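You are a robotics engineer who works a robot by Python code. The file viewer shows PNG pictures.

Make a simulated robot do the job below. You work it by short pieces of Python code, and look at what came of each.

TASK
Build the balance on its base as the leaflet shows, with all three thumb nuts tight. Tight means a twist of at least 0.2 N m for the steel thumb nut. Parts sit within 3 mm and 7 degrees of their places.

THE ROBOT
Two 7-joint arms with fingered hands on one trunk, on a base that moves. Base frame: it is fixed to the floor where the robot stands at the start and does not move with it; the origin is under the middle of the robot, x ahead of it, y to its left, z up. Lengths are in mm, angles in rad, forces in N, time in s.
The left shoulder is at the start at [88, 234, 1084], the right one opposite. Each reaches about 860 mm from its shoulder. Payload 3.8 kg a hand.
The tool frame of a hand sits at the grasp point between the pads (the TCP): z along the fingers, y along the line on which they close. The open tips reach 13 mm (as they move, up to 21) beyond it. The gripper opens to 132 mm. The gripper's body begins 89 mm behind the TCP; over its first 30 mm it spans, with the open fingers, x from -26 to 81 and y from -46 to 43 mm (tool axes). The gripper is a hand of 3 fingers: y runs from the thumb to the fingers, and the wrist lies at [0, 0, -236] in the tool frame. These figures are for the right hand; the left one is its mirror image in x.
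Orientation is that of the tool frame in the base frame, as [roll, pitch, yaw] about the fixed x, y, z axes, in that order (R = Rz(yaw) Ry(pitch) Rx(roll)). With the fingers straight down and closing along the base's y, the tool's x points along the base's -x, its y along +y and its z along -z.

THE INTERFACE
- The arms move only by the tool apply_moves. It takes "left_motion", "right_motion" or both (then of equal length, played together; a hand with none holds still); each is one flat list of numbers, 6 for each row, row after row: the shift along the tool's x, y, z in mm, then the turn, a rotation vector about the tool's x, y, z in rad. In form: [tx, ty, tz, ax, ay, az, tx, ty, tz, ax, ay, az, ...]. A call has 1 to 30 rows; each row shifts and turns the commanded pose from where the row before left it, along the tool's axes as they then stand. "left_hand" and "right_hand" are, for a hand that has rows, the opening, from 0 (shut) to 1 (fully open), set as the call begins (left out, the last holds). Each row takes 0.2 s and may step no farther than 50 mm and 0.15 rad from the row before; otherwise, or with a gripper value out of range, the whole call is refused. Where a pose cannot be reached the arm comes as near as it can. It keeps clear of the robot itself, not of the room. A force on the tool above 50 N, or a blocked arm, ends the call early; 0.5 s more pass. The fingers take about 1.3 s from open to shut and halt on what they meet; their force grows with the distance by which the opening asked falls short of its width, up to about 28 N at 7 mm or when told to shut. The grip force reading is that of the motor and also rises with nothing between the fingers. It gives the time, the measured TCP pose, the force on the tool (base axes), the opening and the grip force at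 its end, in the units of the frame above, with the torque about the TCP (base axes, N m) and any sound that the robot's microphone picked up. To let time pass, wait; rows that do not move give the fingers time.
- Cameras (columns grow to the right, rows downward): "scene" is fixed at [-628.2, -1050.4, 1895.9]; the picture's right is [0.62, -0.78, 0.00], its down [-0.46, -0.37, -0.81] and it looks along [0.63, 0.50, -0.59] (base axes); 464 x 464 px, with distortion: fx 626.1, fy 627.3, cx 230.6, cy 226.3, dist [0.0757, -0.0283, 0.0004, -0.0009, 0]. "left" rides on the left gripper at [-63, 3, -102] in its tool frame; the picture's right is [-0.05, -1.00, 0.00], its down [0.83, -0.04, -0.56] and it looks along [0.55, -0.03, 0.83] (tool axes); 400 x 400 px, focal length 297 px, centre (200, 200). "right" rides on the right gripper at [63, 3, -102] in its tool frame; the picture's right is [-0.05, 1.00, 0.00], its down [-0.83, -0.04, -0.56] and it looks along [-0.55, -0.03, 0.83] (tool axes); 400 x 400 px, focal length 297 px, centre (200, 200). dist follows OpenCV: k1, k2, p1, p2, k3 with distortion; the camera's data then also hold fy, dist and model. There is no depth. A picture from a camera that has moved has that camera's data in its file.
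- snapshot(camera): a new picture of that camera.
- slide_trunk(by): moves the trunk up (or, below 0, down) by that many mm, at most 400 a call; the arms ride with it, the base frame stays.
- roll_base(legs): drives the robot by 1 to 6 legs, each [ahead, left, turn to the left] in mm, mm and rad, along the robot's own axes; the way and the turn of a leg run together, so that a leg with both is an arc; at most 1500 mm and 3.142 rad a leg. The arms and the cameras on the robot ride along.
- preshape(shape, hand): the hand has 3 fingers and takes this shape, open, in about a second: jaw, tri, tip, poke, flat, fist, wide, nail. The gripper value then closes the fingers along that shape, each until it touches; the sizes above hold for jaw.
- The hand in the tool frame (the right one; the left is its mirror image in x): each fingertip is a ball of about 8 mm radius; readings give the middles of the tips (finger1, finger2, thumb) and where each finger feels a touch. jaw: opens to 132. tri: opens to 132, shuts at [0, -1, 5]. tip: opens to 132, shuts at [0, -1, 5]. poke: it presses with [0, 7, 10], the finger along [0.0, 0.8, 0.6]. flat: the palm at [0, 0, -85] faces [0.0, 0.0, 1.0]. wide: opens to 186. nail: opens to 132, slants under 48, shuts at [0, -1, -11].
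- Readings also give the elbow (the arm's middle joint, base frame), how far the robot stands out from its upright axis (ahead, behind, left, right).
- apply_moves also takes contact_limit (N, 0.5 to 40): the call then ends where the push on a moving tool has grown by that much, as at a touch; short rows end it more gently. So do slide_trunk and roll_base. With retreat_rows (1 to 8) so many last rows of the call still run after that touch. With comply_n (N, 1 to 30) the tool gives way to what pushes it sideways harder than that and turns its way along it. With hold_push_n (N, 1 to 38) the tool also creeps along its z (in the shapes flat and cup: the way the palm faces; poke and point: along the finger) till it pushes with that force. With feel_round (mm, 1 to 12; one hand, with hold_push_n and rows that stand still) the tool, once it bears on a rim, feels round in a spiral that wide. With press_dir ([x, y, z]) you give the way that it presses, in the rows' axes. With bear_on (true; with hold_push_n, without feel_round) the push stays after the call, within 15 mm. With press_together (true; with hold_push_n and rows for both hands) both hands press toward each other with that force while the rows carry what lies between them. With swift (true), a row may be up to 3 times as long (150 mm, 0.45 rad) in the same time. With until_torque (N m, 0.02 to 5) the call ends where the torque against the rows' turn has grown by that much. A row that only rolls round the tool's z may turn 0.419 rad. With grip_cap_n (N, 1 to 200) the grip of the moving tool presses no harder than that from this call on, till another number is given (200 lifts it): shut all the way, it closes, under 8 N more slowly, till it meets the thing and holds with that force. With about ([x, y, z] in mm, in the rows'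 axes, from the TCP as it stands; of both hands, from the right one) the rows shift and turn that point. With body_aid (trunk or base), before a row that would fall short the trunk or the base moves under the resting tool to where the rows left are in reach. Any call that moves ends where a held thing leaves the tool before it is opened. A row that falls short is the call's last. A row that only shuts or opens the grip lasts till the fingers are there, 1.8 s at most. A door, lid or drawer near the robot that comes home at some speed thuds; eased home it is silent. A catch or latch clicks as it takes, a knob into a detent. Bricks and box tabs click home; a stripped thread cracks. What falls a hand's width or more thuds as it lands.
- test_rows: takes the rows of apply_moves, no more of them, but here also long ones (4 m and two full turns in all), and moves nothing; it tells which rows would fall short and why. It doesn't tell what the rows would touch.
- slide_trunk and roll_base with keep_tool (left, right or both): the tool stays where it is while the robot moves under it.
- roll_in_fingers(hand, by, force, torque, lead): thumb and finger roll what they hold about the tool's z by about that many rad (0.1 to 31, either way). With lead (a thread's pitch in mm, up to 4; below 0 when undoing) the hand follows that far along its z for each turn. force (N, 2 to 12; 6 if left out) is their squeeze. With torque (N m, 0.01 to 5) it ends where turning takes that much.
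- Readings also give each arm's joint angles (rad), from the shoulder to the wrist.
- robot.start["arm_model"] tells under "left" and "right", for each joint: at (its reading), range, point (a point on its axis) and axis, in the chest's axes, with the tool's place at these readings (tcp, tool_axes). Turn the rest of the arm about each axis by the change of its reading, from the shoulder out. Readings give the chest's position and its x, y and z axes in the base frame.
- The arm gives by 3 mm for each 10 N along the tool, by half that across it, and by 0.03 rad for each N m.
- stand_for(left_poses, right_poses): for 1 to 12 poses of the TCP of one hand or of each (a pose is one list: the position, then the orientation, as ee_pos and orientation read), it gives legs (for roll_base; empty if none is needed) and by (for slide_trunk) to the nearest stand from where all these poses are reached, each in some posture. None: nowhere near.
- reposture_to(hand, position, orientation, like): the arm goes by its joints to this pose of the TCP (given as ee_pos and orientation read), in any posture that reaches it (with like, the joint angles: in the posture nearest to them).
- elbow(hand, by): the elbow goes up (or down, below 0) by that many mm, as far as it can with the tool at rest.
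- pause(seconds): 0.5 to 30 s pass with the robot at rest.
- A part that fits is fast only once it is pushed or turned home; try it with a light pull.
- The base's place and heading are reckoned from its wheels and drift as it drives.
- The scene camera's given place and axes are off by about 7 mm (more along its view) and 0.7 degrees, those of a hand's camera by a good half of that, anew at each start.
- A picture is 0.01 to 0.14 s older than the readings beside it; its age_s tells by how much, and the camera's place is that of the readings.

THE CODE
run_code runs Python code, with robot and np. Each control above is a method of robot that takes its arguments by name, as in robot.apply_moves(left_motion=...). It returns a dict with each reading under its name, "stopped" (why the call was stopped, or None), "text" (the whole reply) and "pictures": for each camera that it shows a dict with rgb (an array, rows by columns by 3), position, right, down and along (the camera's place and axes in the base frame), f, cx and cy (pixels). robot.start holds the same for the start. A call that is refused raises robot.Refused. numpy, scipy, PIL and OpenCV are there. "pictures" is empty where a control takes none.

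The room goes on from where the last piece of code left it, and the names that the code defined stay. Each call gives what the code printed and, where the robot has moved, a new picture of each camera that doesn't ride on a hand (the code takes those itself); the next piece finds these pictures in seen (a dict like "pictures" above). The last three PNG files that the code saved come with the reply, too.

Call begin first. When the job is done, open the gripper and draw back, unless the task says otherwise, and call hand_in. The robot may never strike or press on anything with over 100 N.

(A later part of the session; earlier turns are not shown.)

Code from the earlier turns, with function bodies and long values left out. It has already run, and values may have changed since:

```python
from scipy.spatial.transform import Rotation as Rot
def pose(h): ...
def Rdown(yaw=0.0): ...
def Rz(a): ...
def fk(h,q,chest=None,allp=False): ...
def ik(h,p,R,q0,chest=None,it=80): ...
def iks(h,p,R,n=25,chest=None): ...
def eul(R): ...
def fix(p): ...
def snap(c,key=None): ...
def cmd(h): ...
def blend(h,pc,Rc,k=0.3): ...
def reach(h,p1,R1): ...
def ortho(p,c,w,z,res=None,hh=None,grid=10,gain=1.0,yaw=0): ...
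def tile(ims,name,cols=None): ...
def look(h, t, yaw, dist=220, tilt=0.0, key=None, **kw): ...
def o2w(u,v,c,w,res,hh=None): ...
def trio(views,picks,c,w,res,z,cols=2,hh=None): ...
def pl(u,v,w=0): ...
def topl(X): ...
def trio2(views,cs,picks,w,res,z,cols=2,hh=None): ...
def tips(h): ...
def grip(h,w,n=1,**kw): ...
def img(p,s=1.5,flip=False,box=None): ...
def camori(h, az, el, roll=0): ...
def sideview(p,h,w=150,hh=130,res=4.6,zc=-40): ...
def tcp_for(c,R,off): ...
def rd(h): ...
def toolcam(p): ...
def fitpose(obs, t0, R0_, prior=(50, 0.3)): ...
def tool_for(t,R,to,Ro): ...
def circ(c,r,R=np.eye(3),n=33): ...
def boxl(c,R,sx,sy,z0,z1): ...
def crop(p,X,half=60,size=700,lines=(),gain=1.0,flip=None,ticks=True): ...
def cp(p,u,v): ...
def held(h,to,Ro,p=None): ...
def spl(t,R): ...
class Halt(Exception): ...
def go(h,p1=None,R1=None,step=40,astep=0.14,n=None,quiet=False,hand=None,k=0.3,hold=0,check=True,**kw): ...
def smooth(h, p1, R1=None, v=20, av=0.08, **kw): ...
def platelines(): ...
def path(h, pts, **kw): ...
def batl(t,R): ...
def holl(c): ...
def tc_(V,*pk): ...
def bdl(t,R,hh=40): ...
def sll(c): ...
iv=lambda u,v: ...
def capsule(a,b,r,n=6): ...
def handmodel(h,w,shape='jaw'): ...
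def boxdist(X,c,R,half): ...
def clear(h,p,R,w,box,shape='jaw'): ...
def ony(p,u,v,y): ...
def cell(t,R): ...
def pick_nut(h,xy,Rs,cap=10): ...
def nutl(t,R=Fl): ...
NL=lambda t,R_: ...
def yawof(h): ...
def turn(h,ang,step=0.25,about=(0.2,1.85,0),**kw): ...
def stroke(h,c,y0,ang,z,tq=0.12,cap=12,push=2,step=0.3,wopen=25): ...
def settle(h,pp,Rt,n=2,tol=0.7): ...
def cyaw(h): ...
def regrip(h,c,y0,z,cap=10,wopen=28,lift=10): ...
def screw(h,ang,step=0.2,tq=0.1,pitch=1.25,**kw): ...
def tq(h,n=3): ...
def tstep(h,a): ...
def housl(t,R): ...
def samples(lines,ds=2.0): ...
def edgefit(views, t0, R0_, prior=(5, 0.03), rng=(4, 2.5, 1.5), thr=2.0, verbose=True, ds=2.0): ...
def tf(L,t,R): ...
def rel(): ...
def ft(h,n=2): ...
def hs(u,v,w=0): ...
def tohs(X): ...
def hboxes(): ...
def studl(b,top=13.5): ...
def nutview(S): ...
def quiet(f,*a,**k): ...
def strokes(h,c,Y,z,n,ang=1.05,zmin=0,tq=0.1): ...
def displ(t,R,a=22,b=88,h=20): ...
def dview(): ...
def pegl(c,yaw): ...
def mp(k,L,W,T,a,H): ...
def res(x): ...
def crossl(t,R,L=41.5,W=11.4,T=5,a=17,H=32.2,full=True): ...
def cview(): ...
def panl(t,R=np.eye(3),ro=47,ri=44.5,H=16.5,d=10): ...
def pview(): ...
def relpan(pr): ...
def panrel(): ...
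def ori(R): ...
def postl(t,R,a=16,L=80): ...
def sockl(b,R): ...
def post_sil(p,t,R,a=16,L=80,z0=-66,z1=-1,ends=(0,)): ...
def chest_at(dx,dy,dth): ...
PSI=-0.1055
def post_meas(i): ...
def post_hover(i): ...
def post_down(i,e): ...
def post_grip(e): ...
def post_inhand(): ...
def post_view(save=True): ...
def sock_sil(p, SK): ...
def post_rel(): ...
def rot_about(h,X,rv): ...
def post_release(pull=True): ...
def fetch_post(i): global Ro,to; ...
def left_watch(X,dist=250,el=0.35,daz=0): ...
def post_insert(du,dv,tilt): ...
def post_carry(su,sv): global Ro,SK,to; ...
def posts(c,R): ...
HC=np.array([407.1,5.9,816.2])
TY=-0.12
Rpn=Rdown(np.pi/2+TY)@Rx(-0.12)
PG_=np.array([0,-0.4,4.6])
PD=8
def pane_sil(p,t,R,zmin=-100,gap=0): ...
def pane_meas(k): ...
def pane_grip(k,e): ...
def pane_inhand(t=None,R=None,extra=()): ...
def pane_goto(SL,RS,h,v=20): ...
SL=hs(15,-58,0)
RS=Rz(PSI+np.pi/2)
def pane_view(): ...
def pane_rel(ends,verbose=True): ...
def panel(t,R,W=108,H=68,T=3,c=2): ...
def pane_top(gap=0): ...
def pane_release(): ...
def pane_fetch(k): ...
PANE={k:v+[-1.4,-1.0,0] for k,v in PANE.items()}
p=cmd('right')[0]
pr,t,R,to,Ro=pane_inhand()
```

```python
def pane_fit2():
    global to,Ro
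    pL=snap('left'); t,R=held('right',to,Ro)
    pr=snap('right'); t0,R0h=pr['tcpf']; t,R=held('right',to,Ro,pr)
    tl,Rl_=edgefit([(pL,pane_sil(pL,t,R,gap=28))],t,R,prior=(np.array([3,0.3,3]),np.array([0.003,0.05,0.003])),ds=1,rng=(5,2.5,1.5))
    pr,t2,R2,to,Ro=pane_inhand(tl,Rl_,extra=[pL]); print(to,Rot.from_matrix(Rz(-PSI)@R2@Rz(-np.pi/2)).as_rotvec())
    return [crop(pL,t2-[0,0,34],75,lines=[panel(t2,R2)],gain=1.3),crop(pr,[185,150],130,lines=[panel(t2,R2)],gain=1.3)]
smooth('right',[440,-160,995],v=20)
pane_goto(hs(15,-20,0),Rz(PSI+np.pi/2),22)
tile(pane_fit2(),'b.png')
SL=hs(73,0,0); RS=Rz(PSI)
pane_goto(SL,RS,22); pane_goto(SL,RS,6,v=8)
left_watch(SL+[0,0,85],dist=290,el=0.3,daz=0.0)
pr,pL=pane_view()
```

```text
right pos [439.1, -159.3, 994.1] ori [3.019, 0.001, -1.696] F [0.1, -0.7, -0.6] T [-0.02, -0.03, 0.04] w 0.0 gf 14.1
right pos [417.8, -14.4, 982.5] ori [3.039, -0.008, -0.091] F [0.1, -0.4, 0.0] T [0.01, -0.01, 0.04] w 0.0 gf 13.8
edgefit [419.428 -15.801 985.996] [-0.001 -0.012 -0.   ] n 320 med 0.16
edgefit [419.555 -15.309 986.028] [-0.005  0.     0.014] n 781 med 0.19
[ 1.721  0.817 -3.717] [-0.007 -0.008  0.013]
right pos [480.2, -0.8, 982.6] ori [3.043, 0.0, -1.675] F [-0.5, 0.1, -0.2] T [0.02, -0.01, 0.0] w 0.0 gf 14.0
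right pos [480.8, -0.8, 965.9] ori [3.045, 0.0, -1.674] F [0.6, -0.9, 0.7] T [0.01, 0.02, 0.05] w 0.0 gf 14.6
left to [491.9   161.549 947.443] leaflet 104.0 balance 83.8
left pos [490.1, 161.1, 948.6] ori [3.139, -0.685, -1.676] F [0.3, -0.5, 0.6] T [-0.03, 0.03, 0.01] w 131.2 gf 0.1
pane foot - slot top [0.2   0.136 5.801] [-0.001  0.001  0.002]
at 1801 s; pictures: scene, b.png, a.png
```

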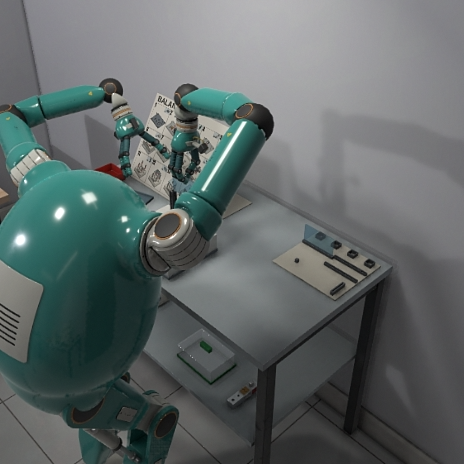

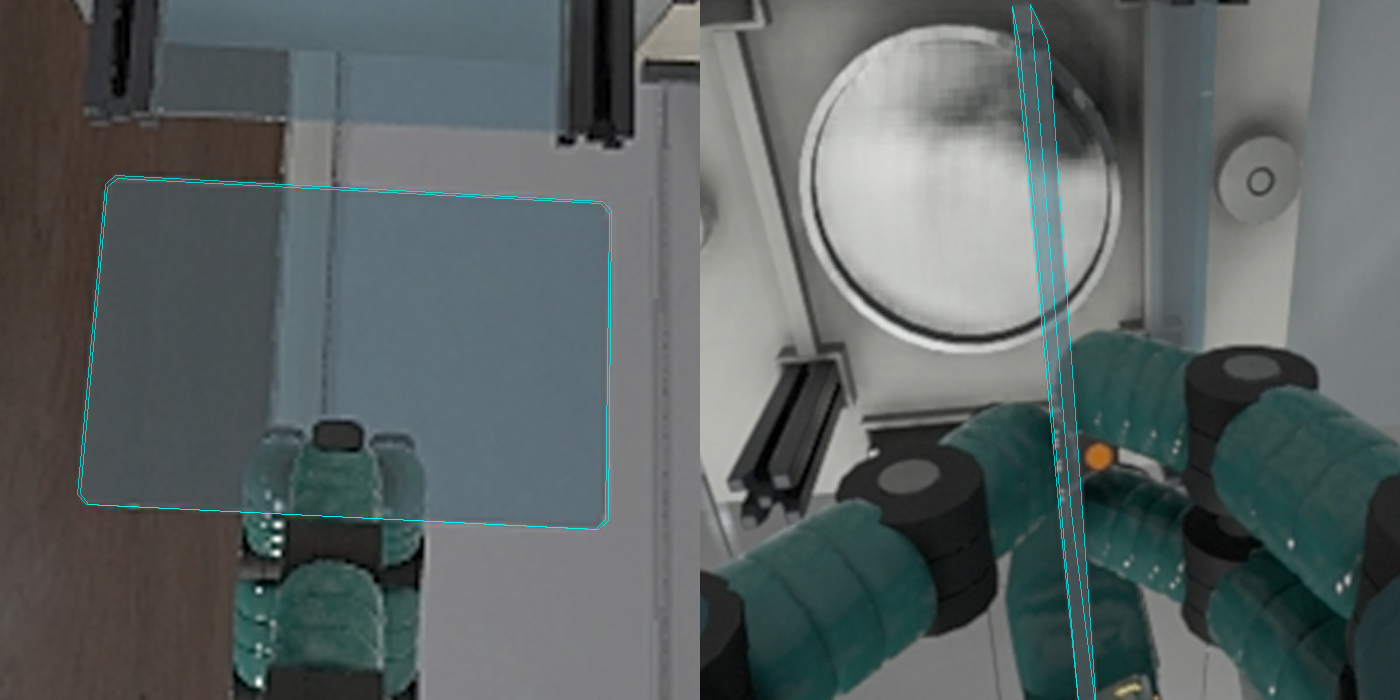

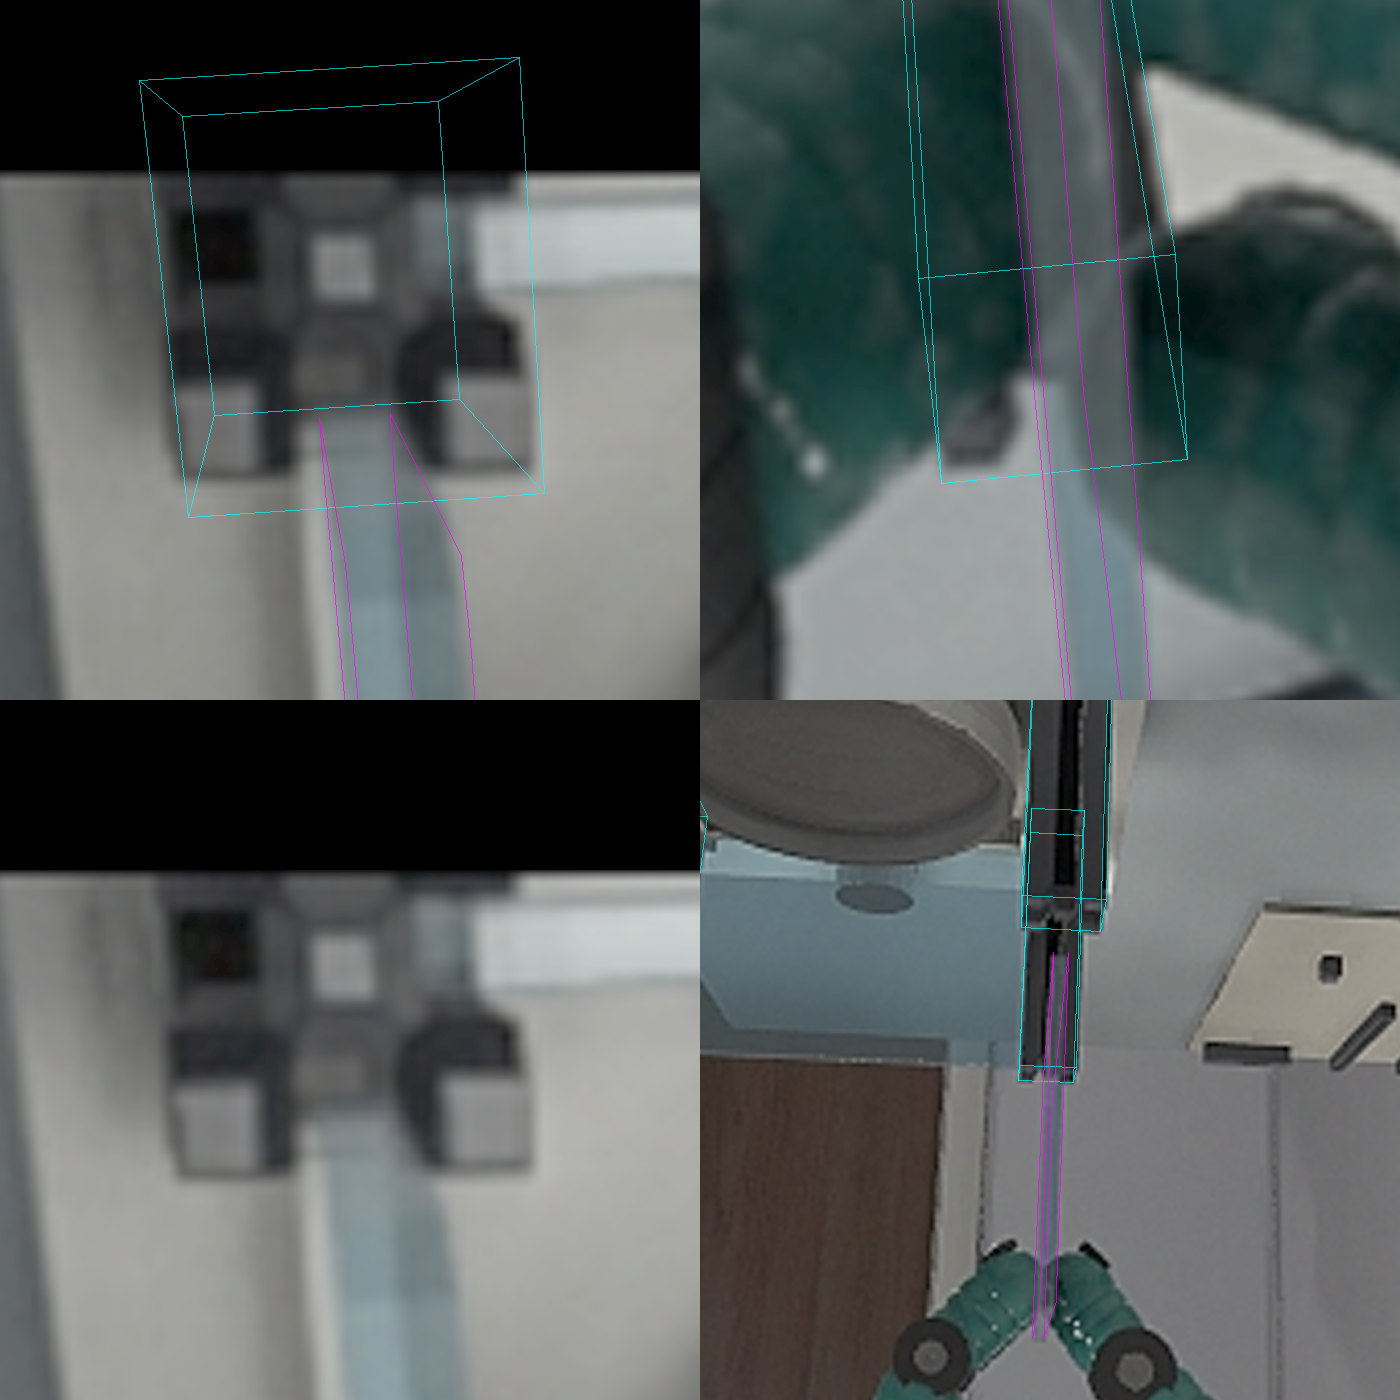

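```python
go('right',cmd('right')[0]+RS@[0.1,-0.8,-3],hold=1,k=0,quiet=True)
r=go('right',cmd('right')[0]+[0,0,-18],step=1.5,contact_limit=2.5,k=0); rd('right')
if not r.get('stopped'):
    r=go('right',cmd('right')[0]+[0,0,-58],step=2.5,contact_limit=3,k=0); rd('right')
pr,pL=pane_view()
```

```text
right pos [481.3, -1.6, 945.5] ori [3.043, 0.0, -1.674] F [-0.5, -1.0, -1.1] T [-0.02, -0.01, -0.01] w 0.0 gf 13.9
tips [[11.5, 6.9, 4.6], [-11.9, 6.7, 4.9], [-0.2, -7.2, 3.3]] touch [[10.6, 2.4, 4.0], [-12.1, 2.7, 4.8], [0.5, -1.4, 5.2]] w 0.0 gf 13.9 F [-0.5, -1.0, -1.1] T [-0.02, -0.01, -0.01] pos [481.3, -1.6, 945.5]
right pos [480.0, -1.0, 889.9] ori [3.043, 0.0, -1.674] F [0.4, -0.1, 0.2] T [0.05, -0.01, 0.04] w 0.0 gf 14.1
STOPPED: stopped in row 24 (right hand): the force on the tool changed by as much as was asked; the commanded pose now lies on the row's line, as far along as the tool got
tips [[11.5, 6.9, 4.6], [-11.9, 6.7, 4.9], [-0.2, -7.2, 3.3]] touch [[10.7, 0.3, 3.7], [-11.9, 2.6, 5.2], [0.2, -2.2, 5.7]] w 0.0 gf 14.1 F [0.4, -0.1, 0.2] T [0.05, -0.01, 0.04] pos [480.0, -1.0, 889.9]
  > stopped in row 24 (right hand): the force on the tool changed by as much as was asked; the commanded pose now lies on the row's line, as far along as the tool got
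pane foot - slot top [ -0.017  -0.424 -70.134] [0.    0.003 0.003]
at 1810 s; pictures: scene, a.png
```

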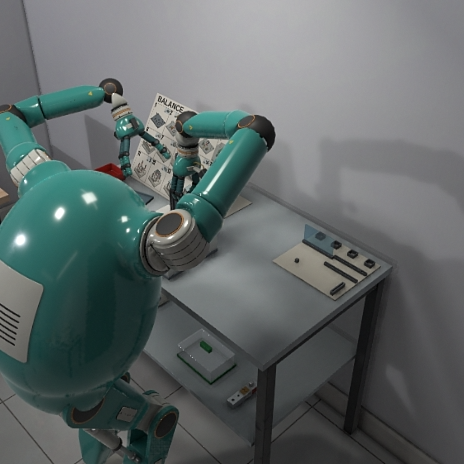

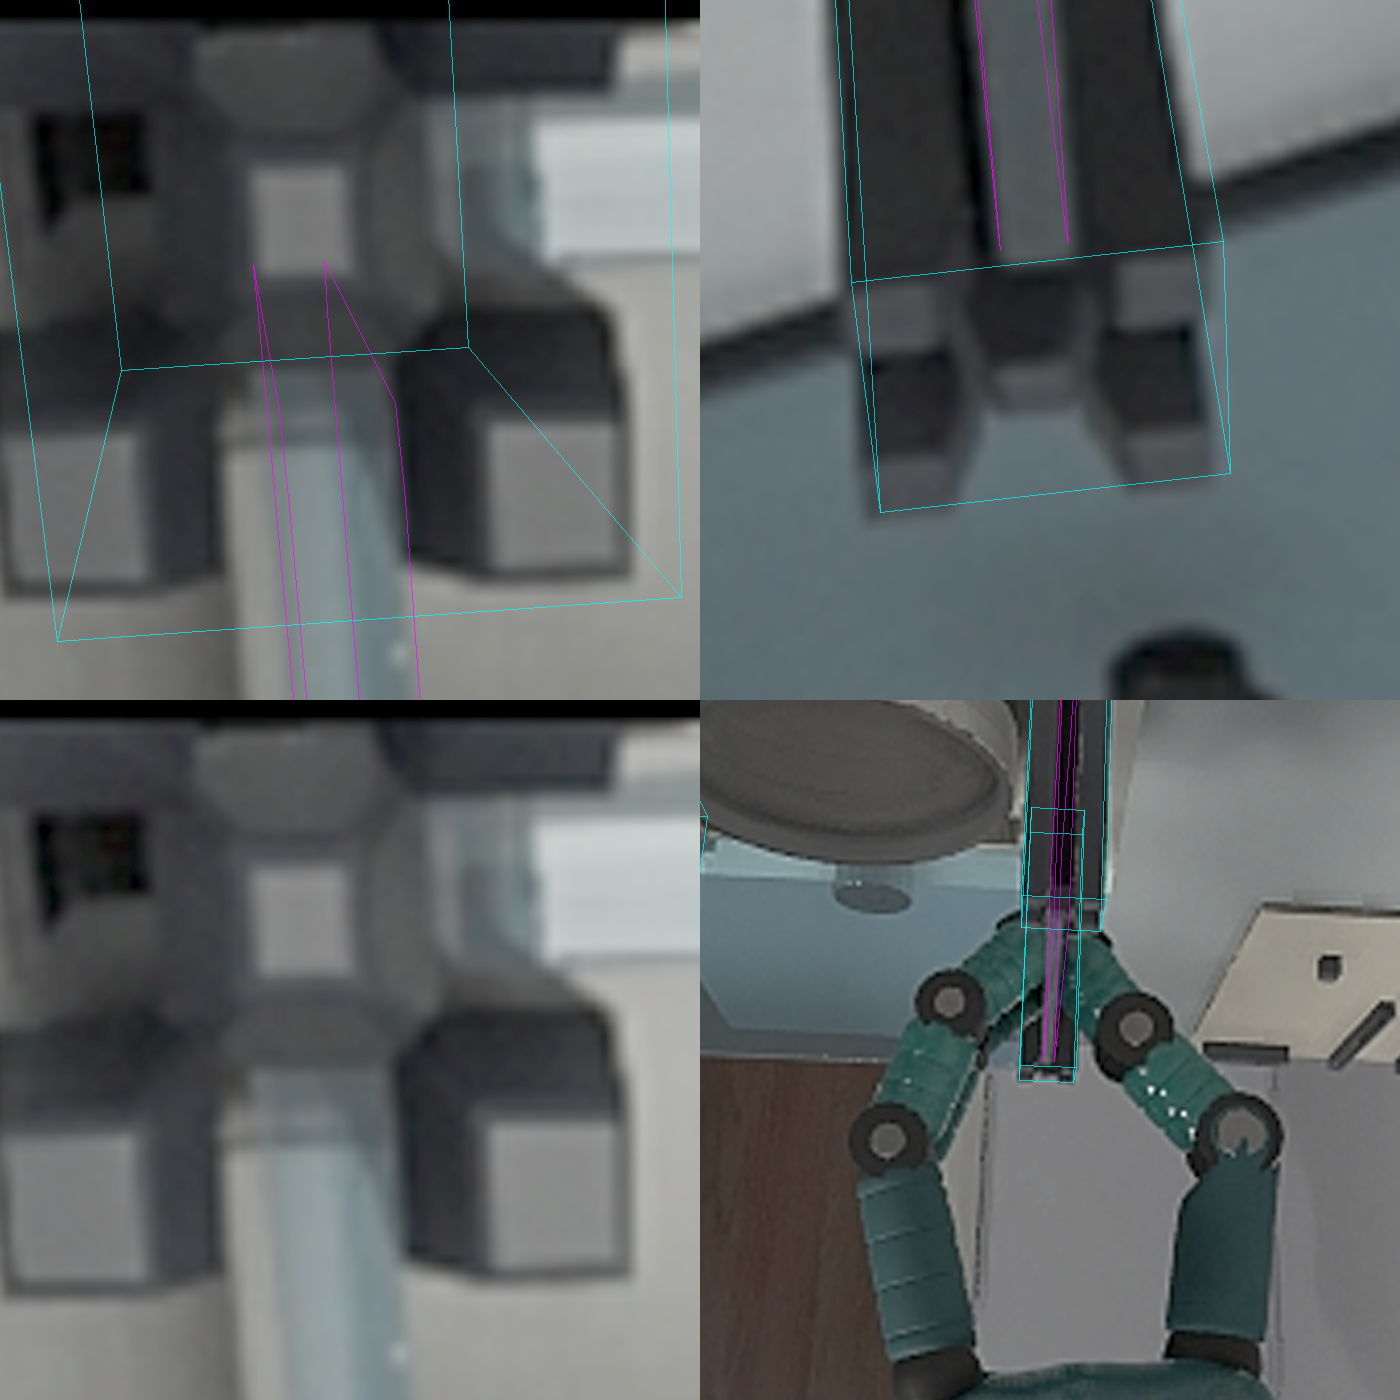

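```python
print(pose('right'),pose('left'))
```

```text
(array([480. ,  -1. , 889.9]), array([[-0.103, -0.99 , -0.098],
       [-0.995,  0.103,  0.01 ],
       [ 0.   ,  0.098, -0.995]])) (array([490.2, 161. , 948.5]), array([[-0.083, -0.994, -0.07 ],
       [-0.77 ,  0.109, -0.629],
       [ 0.633,  0.002, -0.774]]))
at 1810 s; pictures: none, as the robot has not moved
```

```python
pane_release()
```

```text
tips [[12.1, 15.9, 4.8], [-10.5, 16.2, 5.1], [0.2, -17.0, 4.2]] touch None w 15.2 gf 0.0 F [-0.9, 0.2, 0.0] T [-0.01, -0.02, -0.02] pos [479.8, -1.1, 889.6]
right pos [480.3, -2.1, 954.9] ori [3.043, 0.001, -1.675] F [-0.1, -0.4, 0.3] T [0.0, 0.02, -0.02] w 15.3 gf 0.1
at 1814 s; pictures: scene, b.png
```

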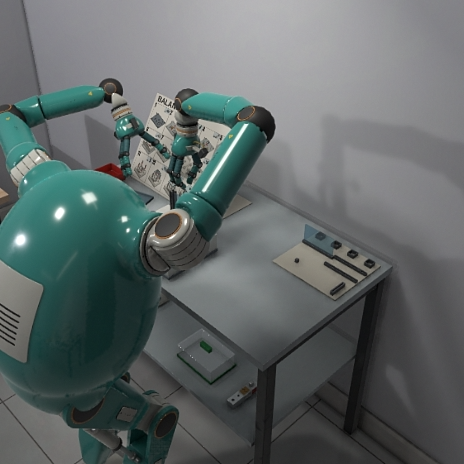

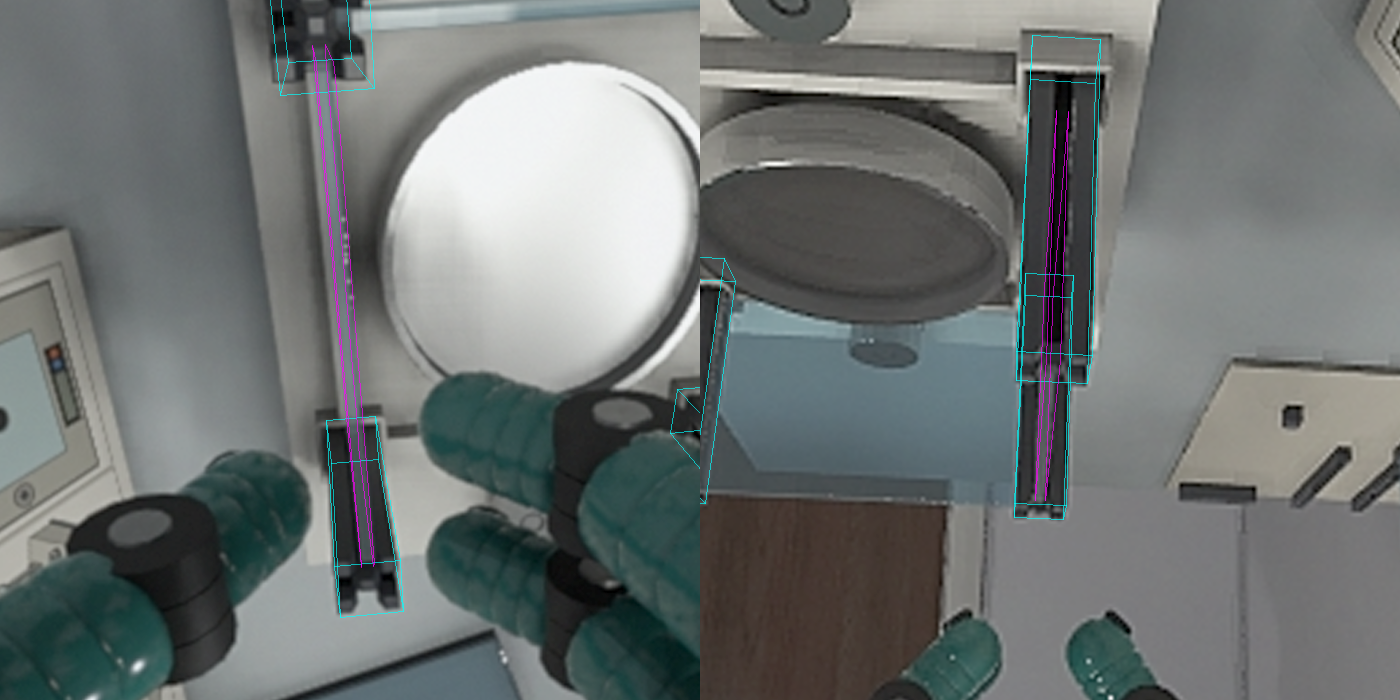

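```python
e=pane_fetch('B'); print(e, PANE, PD, PG_)
```

```text
right pos [519.5, -259.4, 958.6] ori [3.141, -0.002, -1.144] F [0.5, 0.0, 0.6] T [-0.01, 0.01, 0.03] w 15.3 gf 0.0
right pos [678.6, -340.3, 890.8] ori [3.028, -0.002, -1.69] F [-0.1, 0.1, 0.1] T [0.03, 0.04, -0.02] w 15.3 gf 0.1
right pos [678.2, -339.4, 853.1] ori [3.028, -0.002, -1.689] F [-0.8, 0.1, 0.0] T [-0.02, 0.01, -0.01] w 15.3 gf 0.1
edgefit [ 678.837 -339.235  824.183] [ 0.     0.    -0.008] n 176 med 0.18
grip point - hand [  0.481   0.452 -32.251]
[  0.481   0.452 -32.251] {'A': array([ 628. , -448.2,  824. ]), 'C': array([ 673.4, -452.3,  824. ]), 'B': array([ 679.1, -339.8,  824. ])} 8 [ 0.  -0.4  4.6]
at 1822 s; pictures: scene, a.png
```

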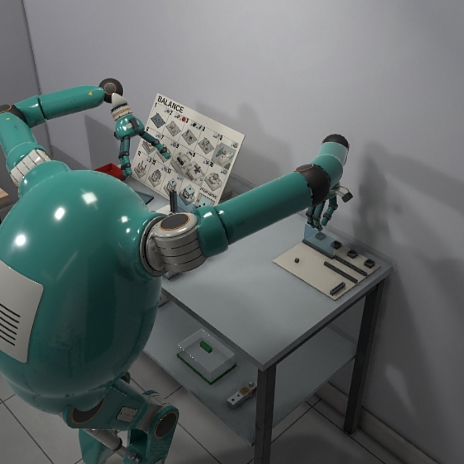

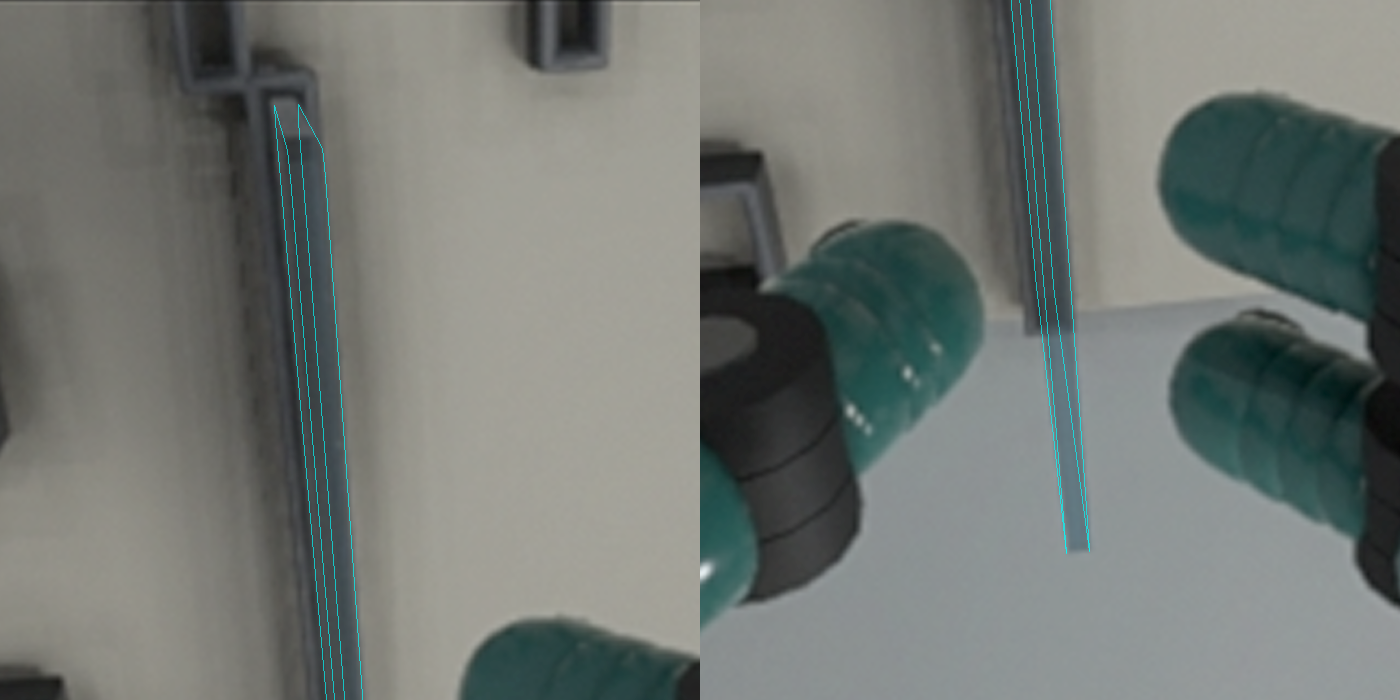

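```python
pane_grip('B',e)
r=go('right',np.r_[cmd('right')[0][:2],915],step=5,contact_limit=5,k=0,quiet=True); rd('right'); print(r.get('stopped'))
pr,t,R,to,Ro=pane_inhand(); print(to)
tile([crop(pr,[185,150],140,lines=[panel(t,R)],gain=1.3)],'a.png')
```

```text
edgefit [ 678.887 -339.304  824.151] [ 0.    -0.    -0.003] n 179 med 0.12
grip point - hand [ -0.266  -0.225 -21.209]
edgefit [ 679.192 -340.104  824.106] [0.    0.    0.007] n 179 med 0.41
grip point - hand [0.877 0.643 0.193]
tips [[12.3, 6.6, 5.2], [-12.0, 7.9, 5.2], [0.6, -8.5, 3.5]] touch [[11.2, 1.6, 5.5], [-12.6, 0.6, 6.1], [-0.3, -2.1, 3.2]] w 0.0 gf 5.7 F [-0.8, -0.3, -0.3] T [0.0, 0.0, -0.04] pos [679.3, -339.1, 821.7]
tips [[12.3, 6.6, 5.2], [-11.8, 7.4, 4.8], [-0.2, -7.9, 4.1]] touch [[11.3, 0.1, 5.5], [-11.7, 1.0, 4.6], [0.2, -2.1, 3.6]] w 0.0 gf 9.9 F [-0.1, -0.7, -0.1] T [0.02, 0.0, -0.01] pos [679.3, -339.1, 821.7]
tips [[12.3, 6.6, 5.2], [-11.8, 7.4, 4.8], [-0.2, -7.9, 4.1]] touch [[10.8, 1.3, 4.6], [-11.5, 0.9, 3.9], [0.0, -2.3, 3.9]] w 0.0 gf 9.9 F [0.0, -0.1, -0.2] T [0.02, -0.02, -0.02] pos [681.7, -340.2, 835.8]
tips [[12.3, 6.6, 5.2], [-11.8, 7.4, 4.8], [-0.2, -7.9, 4.1]] touch [[12.0, 0.8, 4.8], [-12.0, 0.8, 4.1], [-0.5, -1.8, 3.8]] w 0.0 gf 14.1 F [1.1, -0.3, -0.8] T [-0.01, 0.0, -0.02] pos [681.8, -340.3, 835.8]
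tips [[12.3, 6.6, 5.2], [-11.8, 7.4, 4.8], [-0.2, -7.9, 4.1]] touch [[11.9, 0.7, 5.0], [-12.6, 0.4, 4.0], [0.4, -0.9, 4.5]] w 0.0 gf 13.9 F [-0.2, -0.1, -0.1] T [0.0, 0.03, 0.02] pos [678.2, -339.6, 916.5]
None
edgefit [ 678.129 -342.189  921.762] [0.008 0.021 0.   ] n 463 med 0.14
[ 2.33   0.612 -5.328]
at 1834 s; pictures: scene, a.png
```

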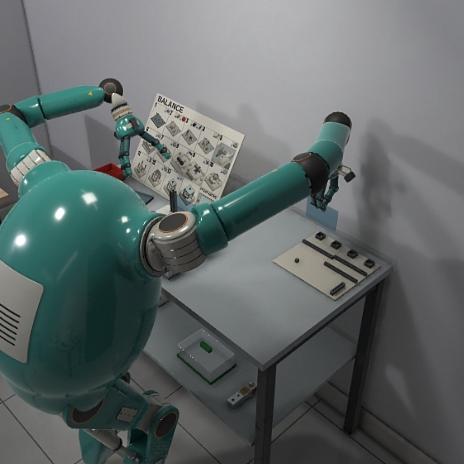

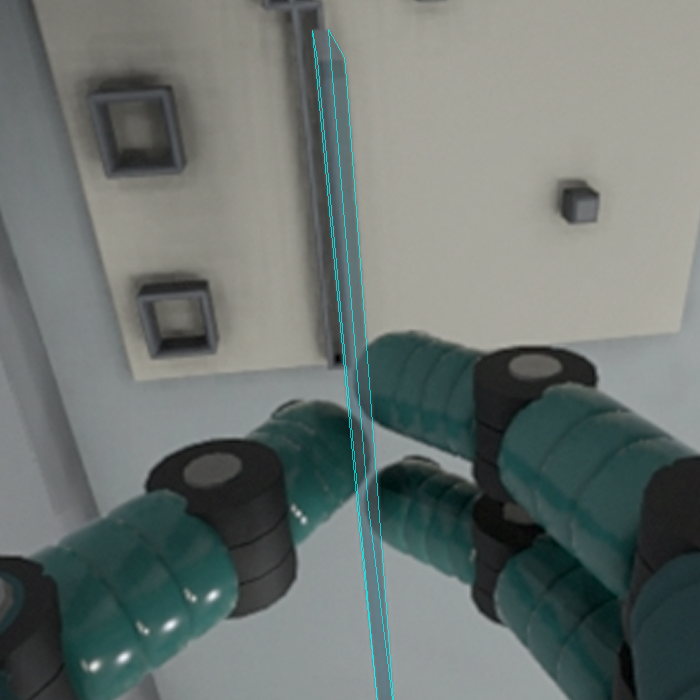

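```python
SL=hs(15,58,0); RS=Rz(PSI+np.pi/2)
left_watch(SL+[0,0,85],dist=290,el=0.2)
smooth('right',[470,-300,950],Rz(np.pi/2)@Rpn,v=25,av=0.12)
pr,t,R,to,Ro=pane_inhand(); print(to,Rot.from_matrix(RS.T@R).as_rotvec())
pt,Rt=tool_for(SL+[0,0,80+68+22],RS,to,Ro); print(pt,Rt); print(reach('right',pt,Rt))
pt,Rt=tool_for(SL+[0,0,78],RS,to,Ro); print(pt); print(reach('right',pt,Rt))
pL=snap('left')
tile([crop(pr,[185,150],140,lines=[panel(t,R)],gain=1.3),crop(pL,SL+[0,0,50],95,lines=[posts(HC,Rz(PSI))],gain=1.3)],'a.png')
```

```text
left to [440.73  229.112 930.868] leaflet 147.2 balance 137.8
left pos [438.7, 229.1, 931.7] ori [3.136, -0.78, -1.673] F [0.2, 0.5, 0.0] T [-0.01, 0.03, 0.0] w 131.2 gf 0.0
right pos [468.6, -300.1, 950.9] ori [3.025, 0.005, -0.12] F [-0.4, 0.5, -1.7] T [-0.02, 0.0, 0.01] w 0.0 gf 14.2
edgefit [ 470.389 -300.445  956.173] [-0.023  0.002  0.003] n 440 med 0.1
[ 1.951  0.566 -5.342] [ 0.004  0.019 -0.012]
[426.184  62.253 980.83 ] [[ 0.994 -0.108 -0.011]
 [-0.108 -0.989 -0.096]
 [-0.001  0.097 -0.995]]
(True, 'every row is in reach')
[426.184  62.253 888.83 ]
(True, 'every row is in reach')
at 1840 s; pictures: scene, a.png
```

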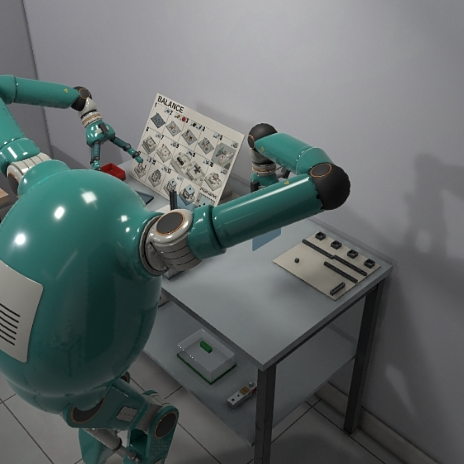

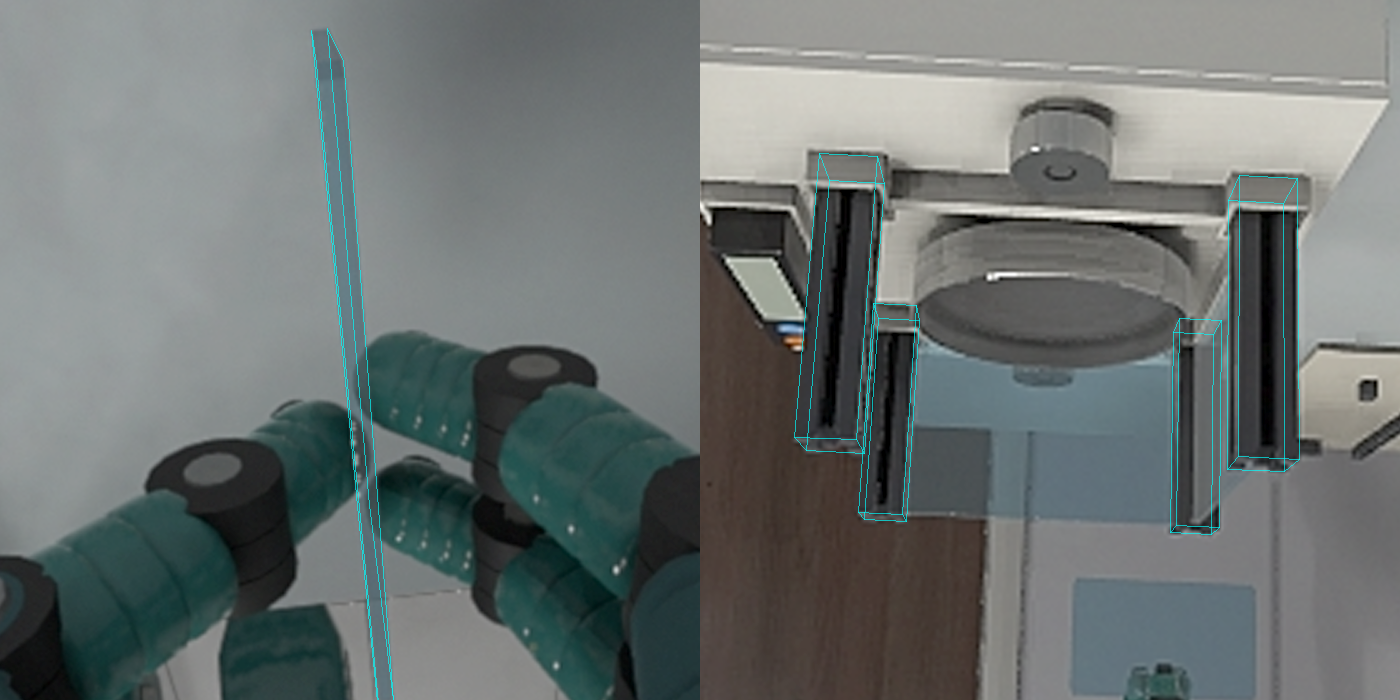

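```python
smooth('right',[440,-160,997],Rt,v=25,av=0.12)
smooth('right',[426,55,997],Rt,v=25,av=0.12)
c=pane_fit2()
tile(c,'b.png')
```

```text
right pos [440.2, -159.9, 998.5] ori [3.045, 0.002, -0.114] F [0.5, 0.3, -0.7] T [-0.03, 0.02, -0.01] w 0.0 gf 14.0
right pos [426.7, 55.1, 998.1] ori [3.047, -0.004, -0.112] F [-0.4, 0.9, 0.1] T [0.01, 0.01, 0.01] w 0.0 gf 13.6
edgefit [ 426.628   54.552 1002.642] [ 0.     0.013 -0.   ] n 320 med 0.12
edgefit [ 426.617   54.765 1002.647] [ 0.006 -0.     0.005] n 641 med 0.15
[-0.449  0.487 -4.346] [ 0.009  0.009 -0.001]
at 1846 s; pictures: scene, b.png
```

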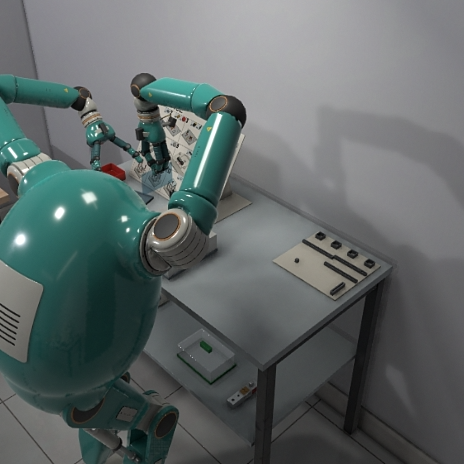

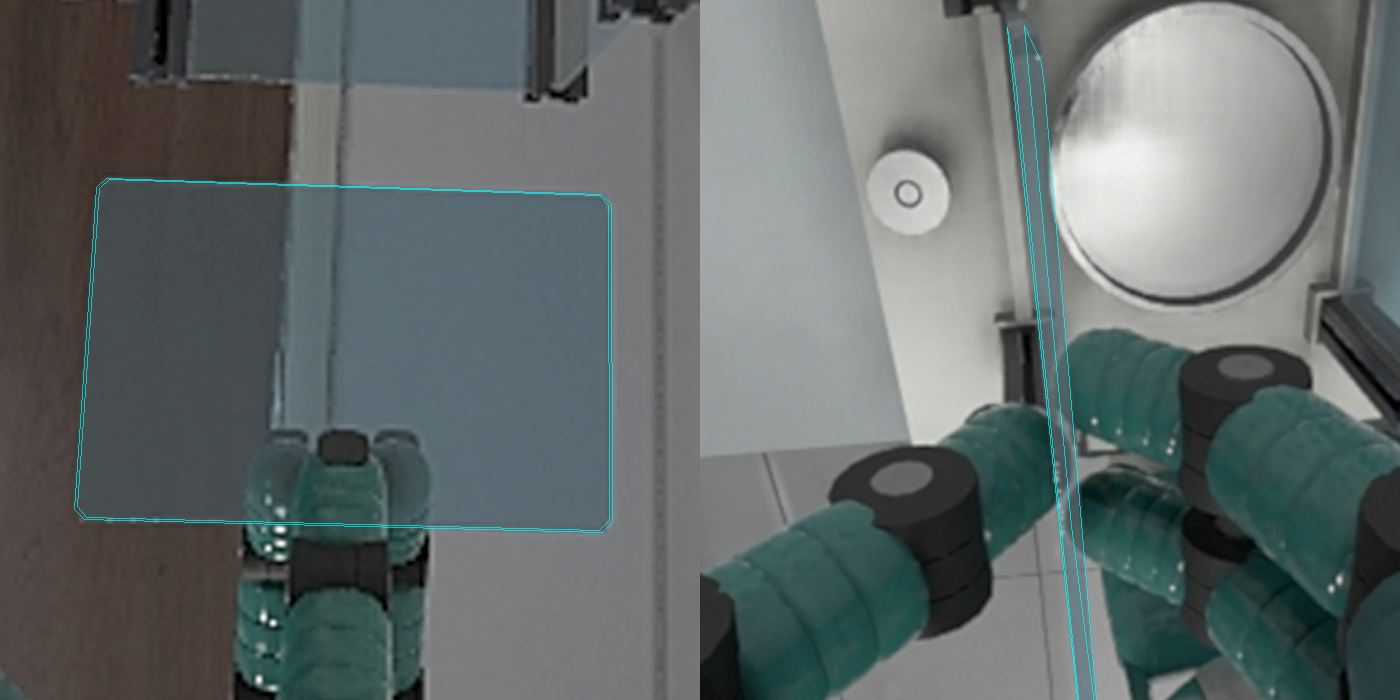

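```python
pane_goto(SL,RS,22); pane_goto(SL,RS,6,v=8)
_=pane_rel([(-1,1),(1,1)])
pr,pL=pane_view()
```

```text
right pos [428.4, 62.8, 983.1] ori [3.042, -0.009, -0.114] F [-0.3, -0.7, 0.3] T [0.02, 0.0, 0.01] w 0.0 gf 13.9
right pos [428.8, 62.1, 967.0] ori [3.042, -0.01, -0.114] F [0.9, 0.2, -0.4] T [0.01, 0.0, -0.01] w 0.0 gf 14.3
left cam: foot - slot top [-0.732 -1.692  7.115] post spacing 115.94990683777469 rot [-0.007 -0.003 -0.001]
pane foot - slot top [-0.788 -0.267  7.296] [ 0.001 -0.002 -0.   ]
at 1848 s; pictures: scene, a.png
```

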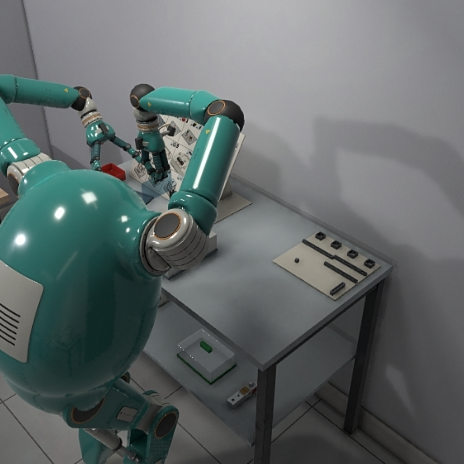

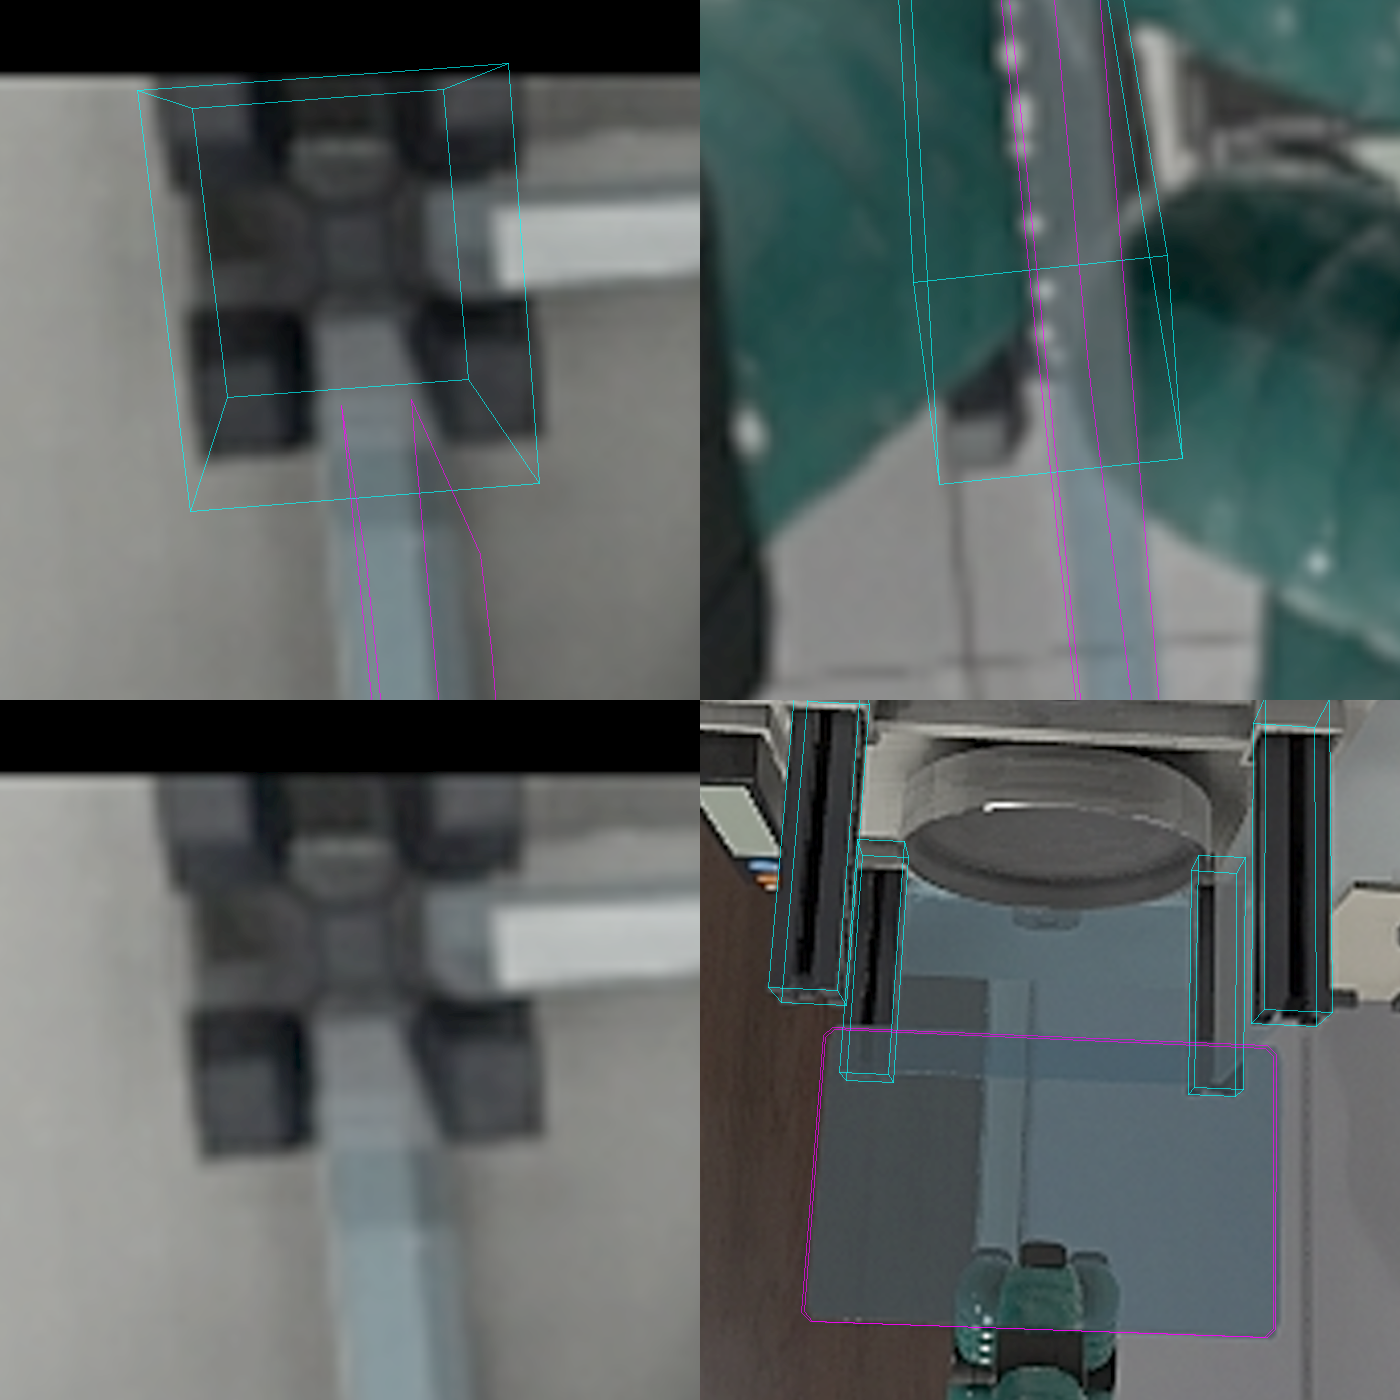

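```python
go('right',cmd('right')[0]+RS@[0.1,1.4,0],k=0,quiet=True,hold=1)
pr,pL,f,tl,Rl_,out=pane_rel([(-1,1),(1,1)])
if abs(f[1])<0.9:
    r=go('right',cmd('right')[0]+[0,0,-18],step=1.5,contact_limit=2.5,k=0,quiet=True); print(r.get('stopped')); rd('right')
pr,pL=pane_view()
```

```text
left cam: foot - slot top [-0.338  0.117  5.941] post spacing 115.91670277069005 rot [-0.009 -0.003  0.   ]
None
tips [[13.0, 5.8, 4.9], [-11.8, 7.4, 4.8], [-0.2, -7.9, 4.1]] touch [[10.9, 0.8, 4.5], [-11.7, 1.4, 3.9], [-0.3, -2.0, 4.4]] w 0.0 gf 13.6 F [0.0, 0.7, -0.2] T [0.0, -0.04, 0.02] pos [428.9, 62.6, 947.2]
pane foot - slot top [  0.118   0.583 -12.636] [ 0.003 -0.001 -0.   ]
at 1851 s; pictures: scene, a.png
```

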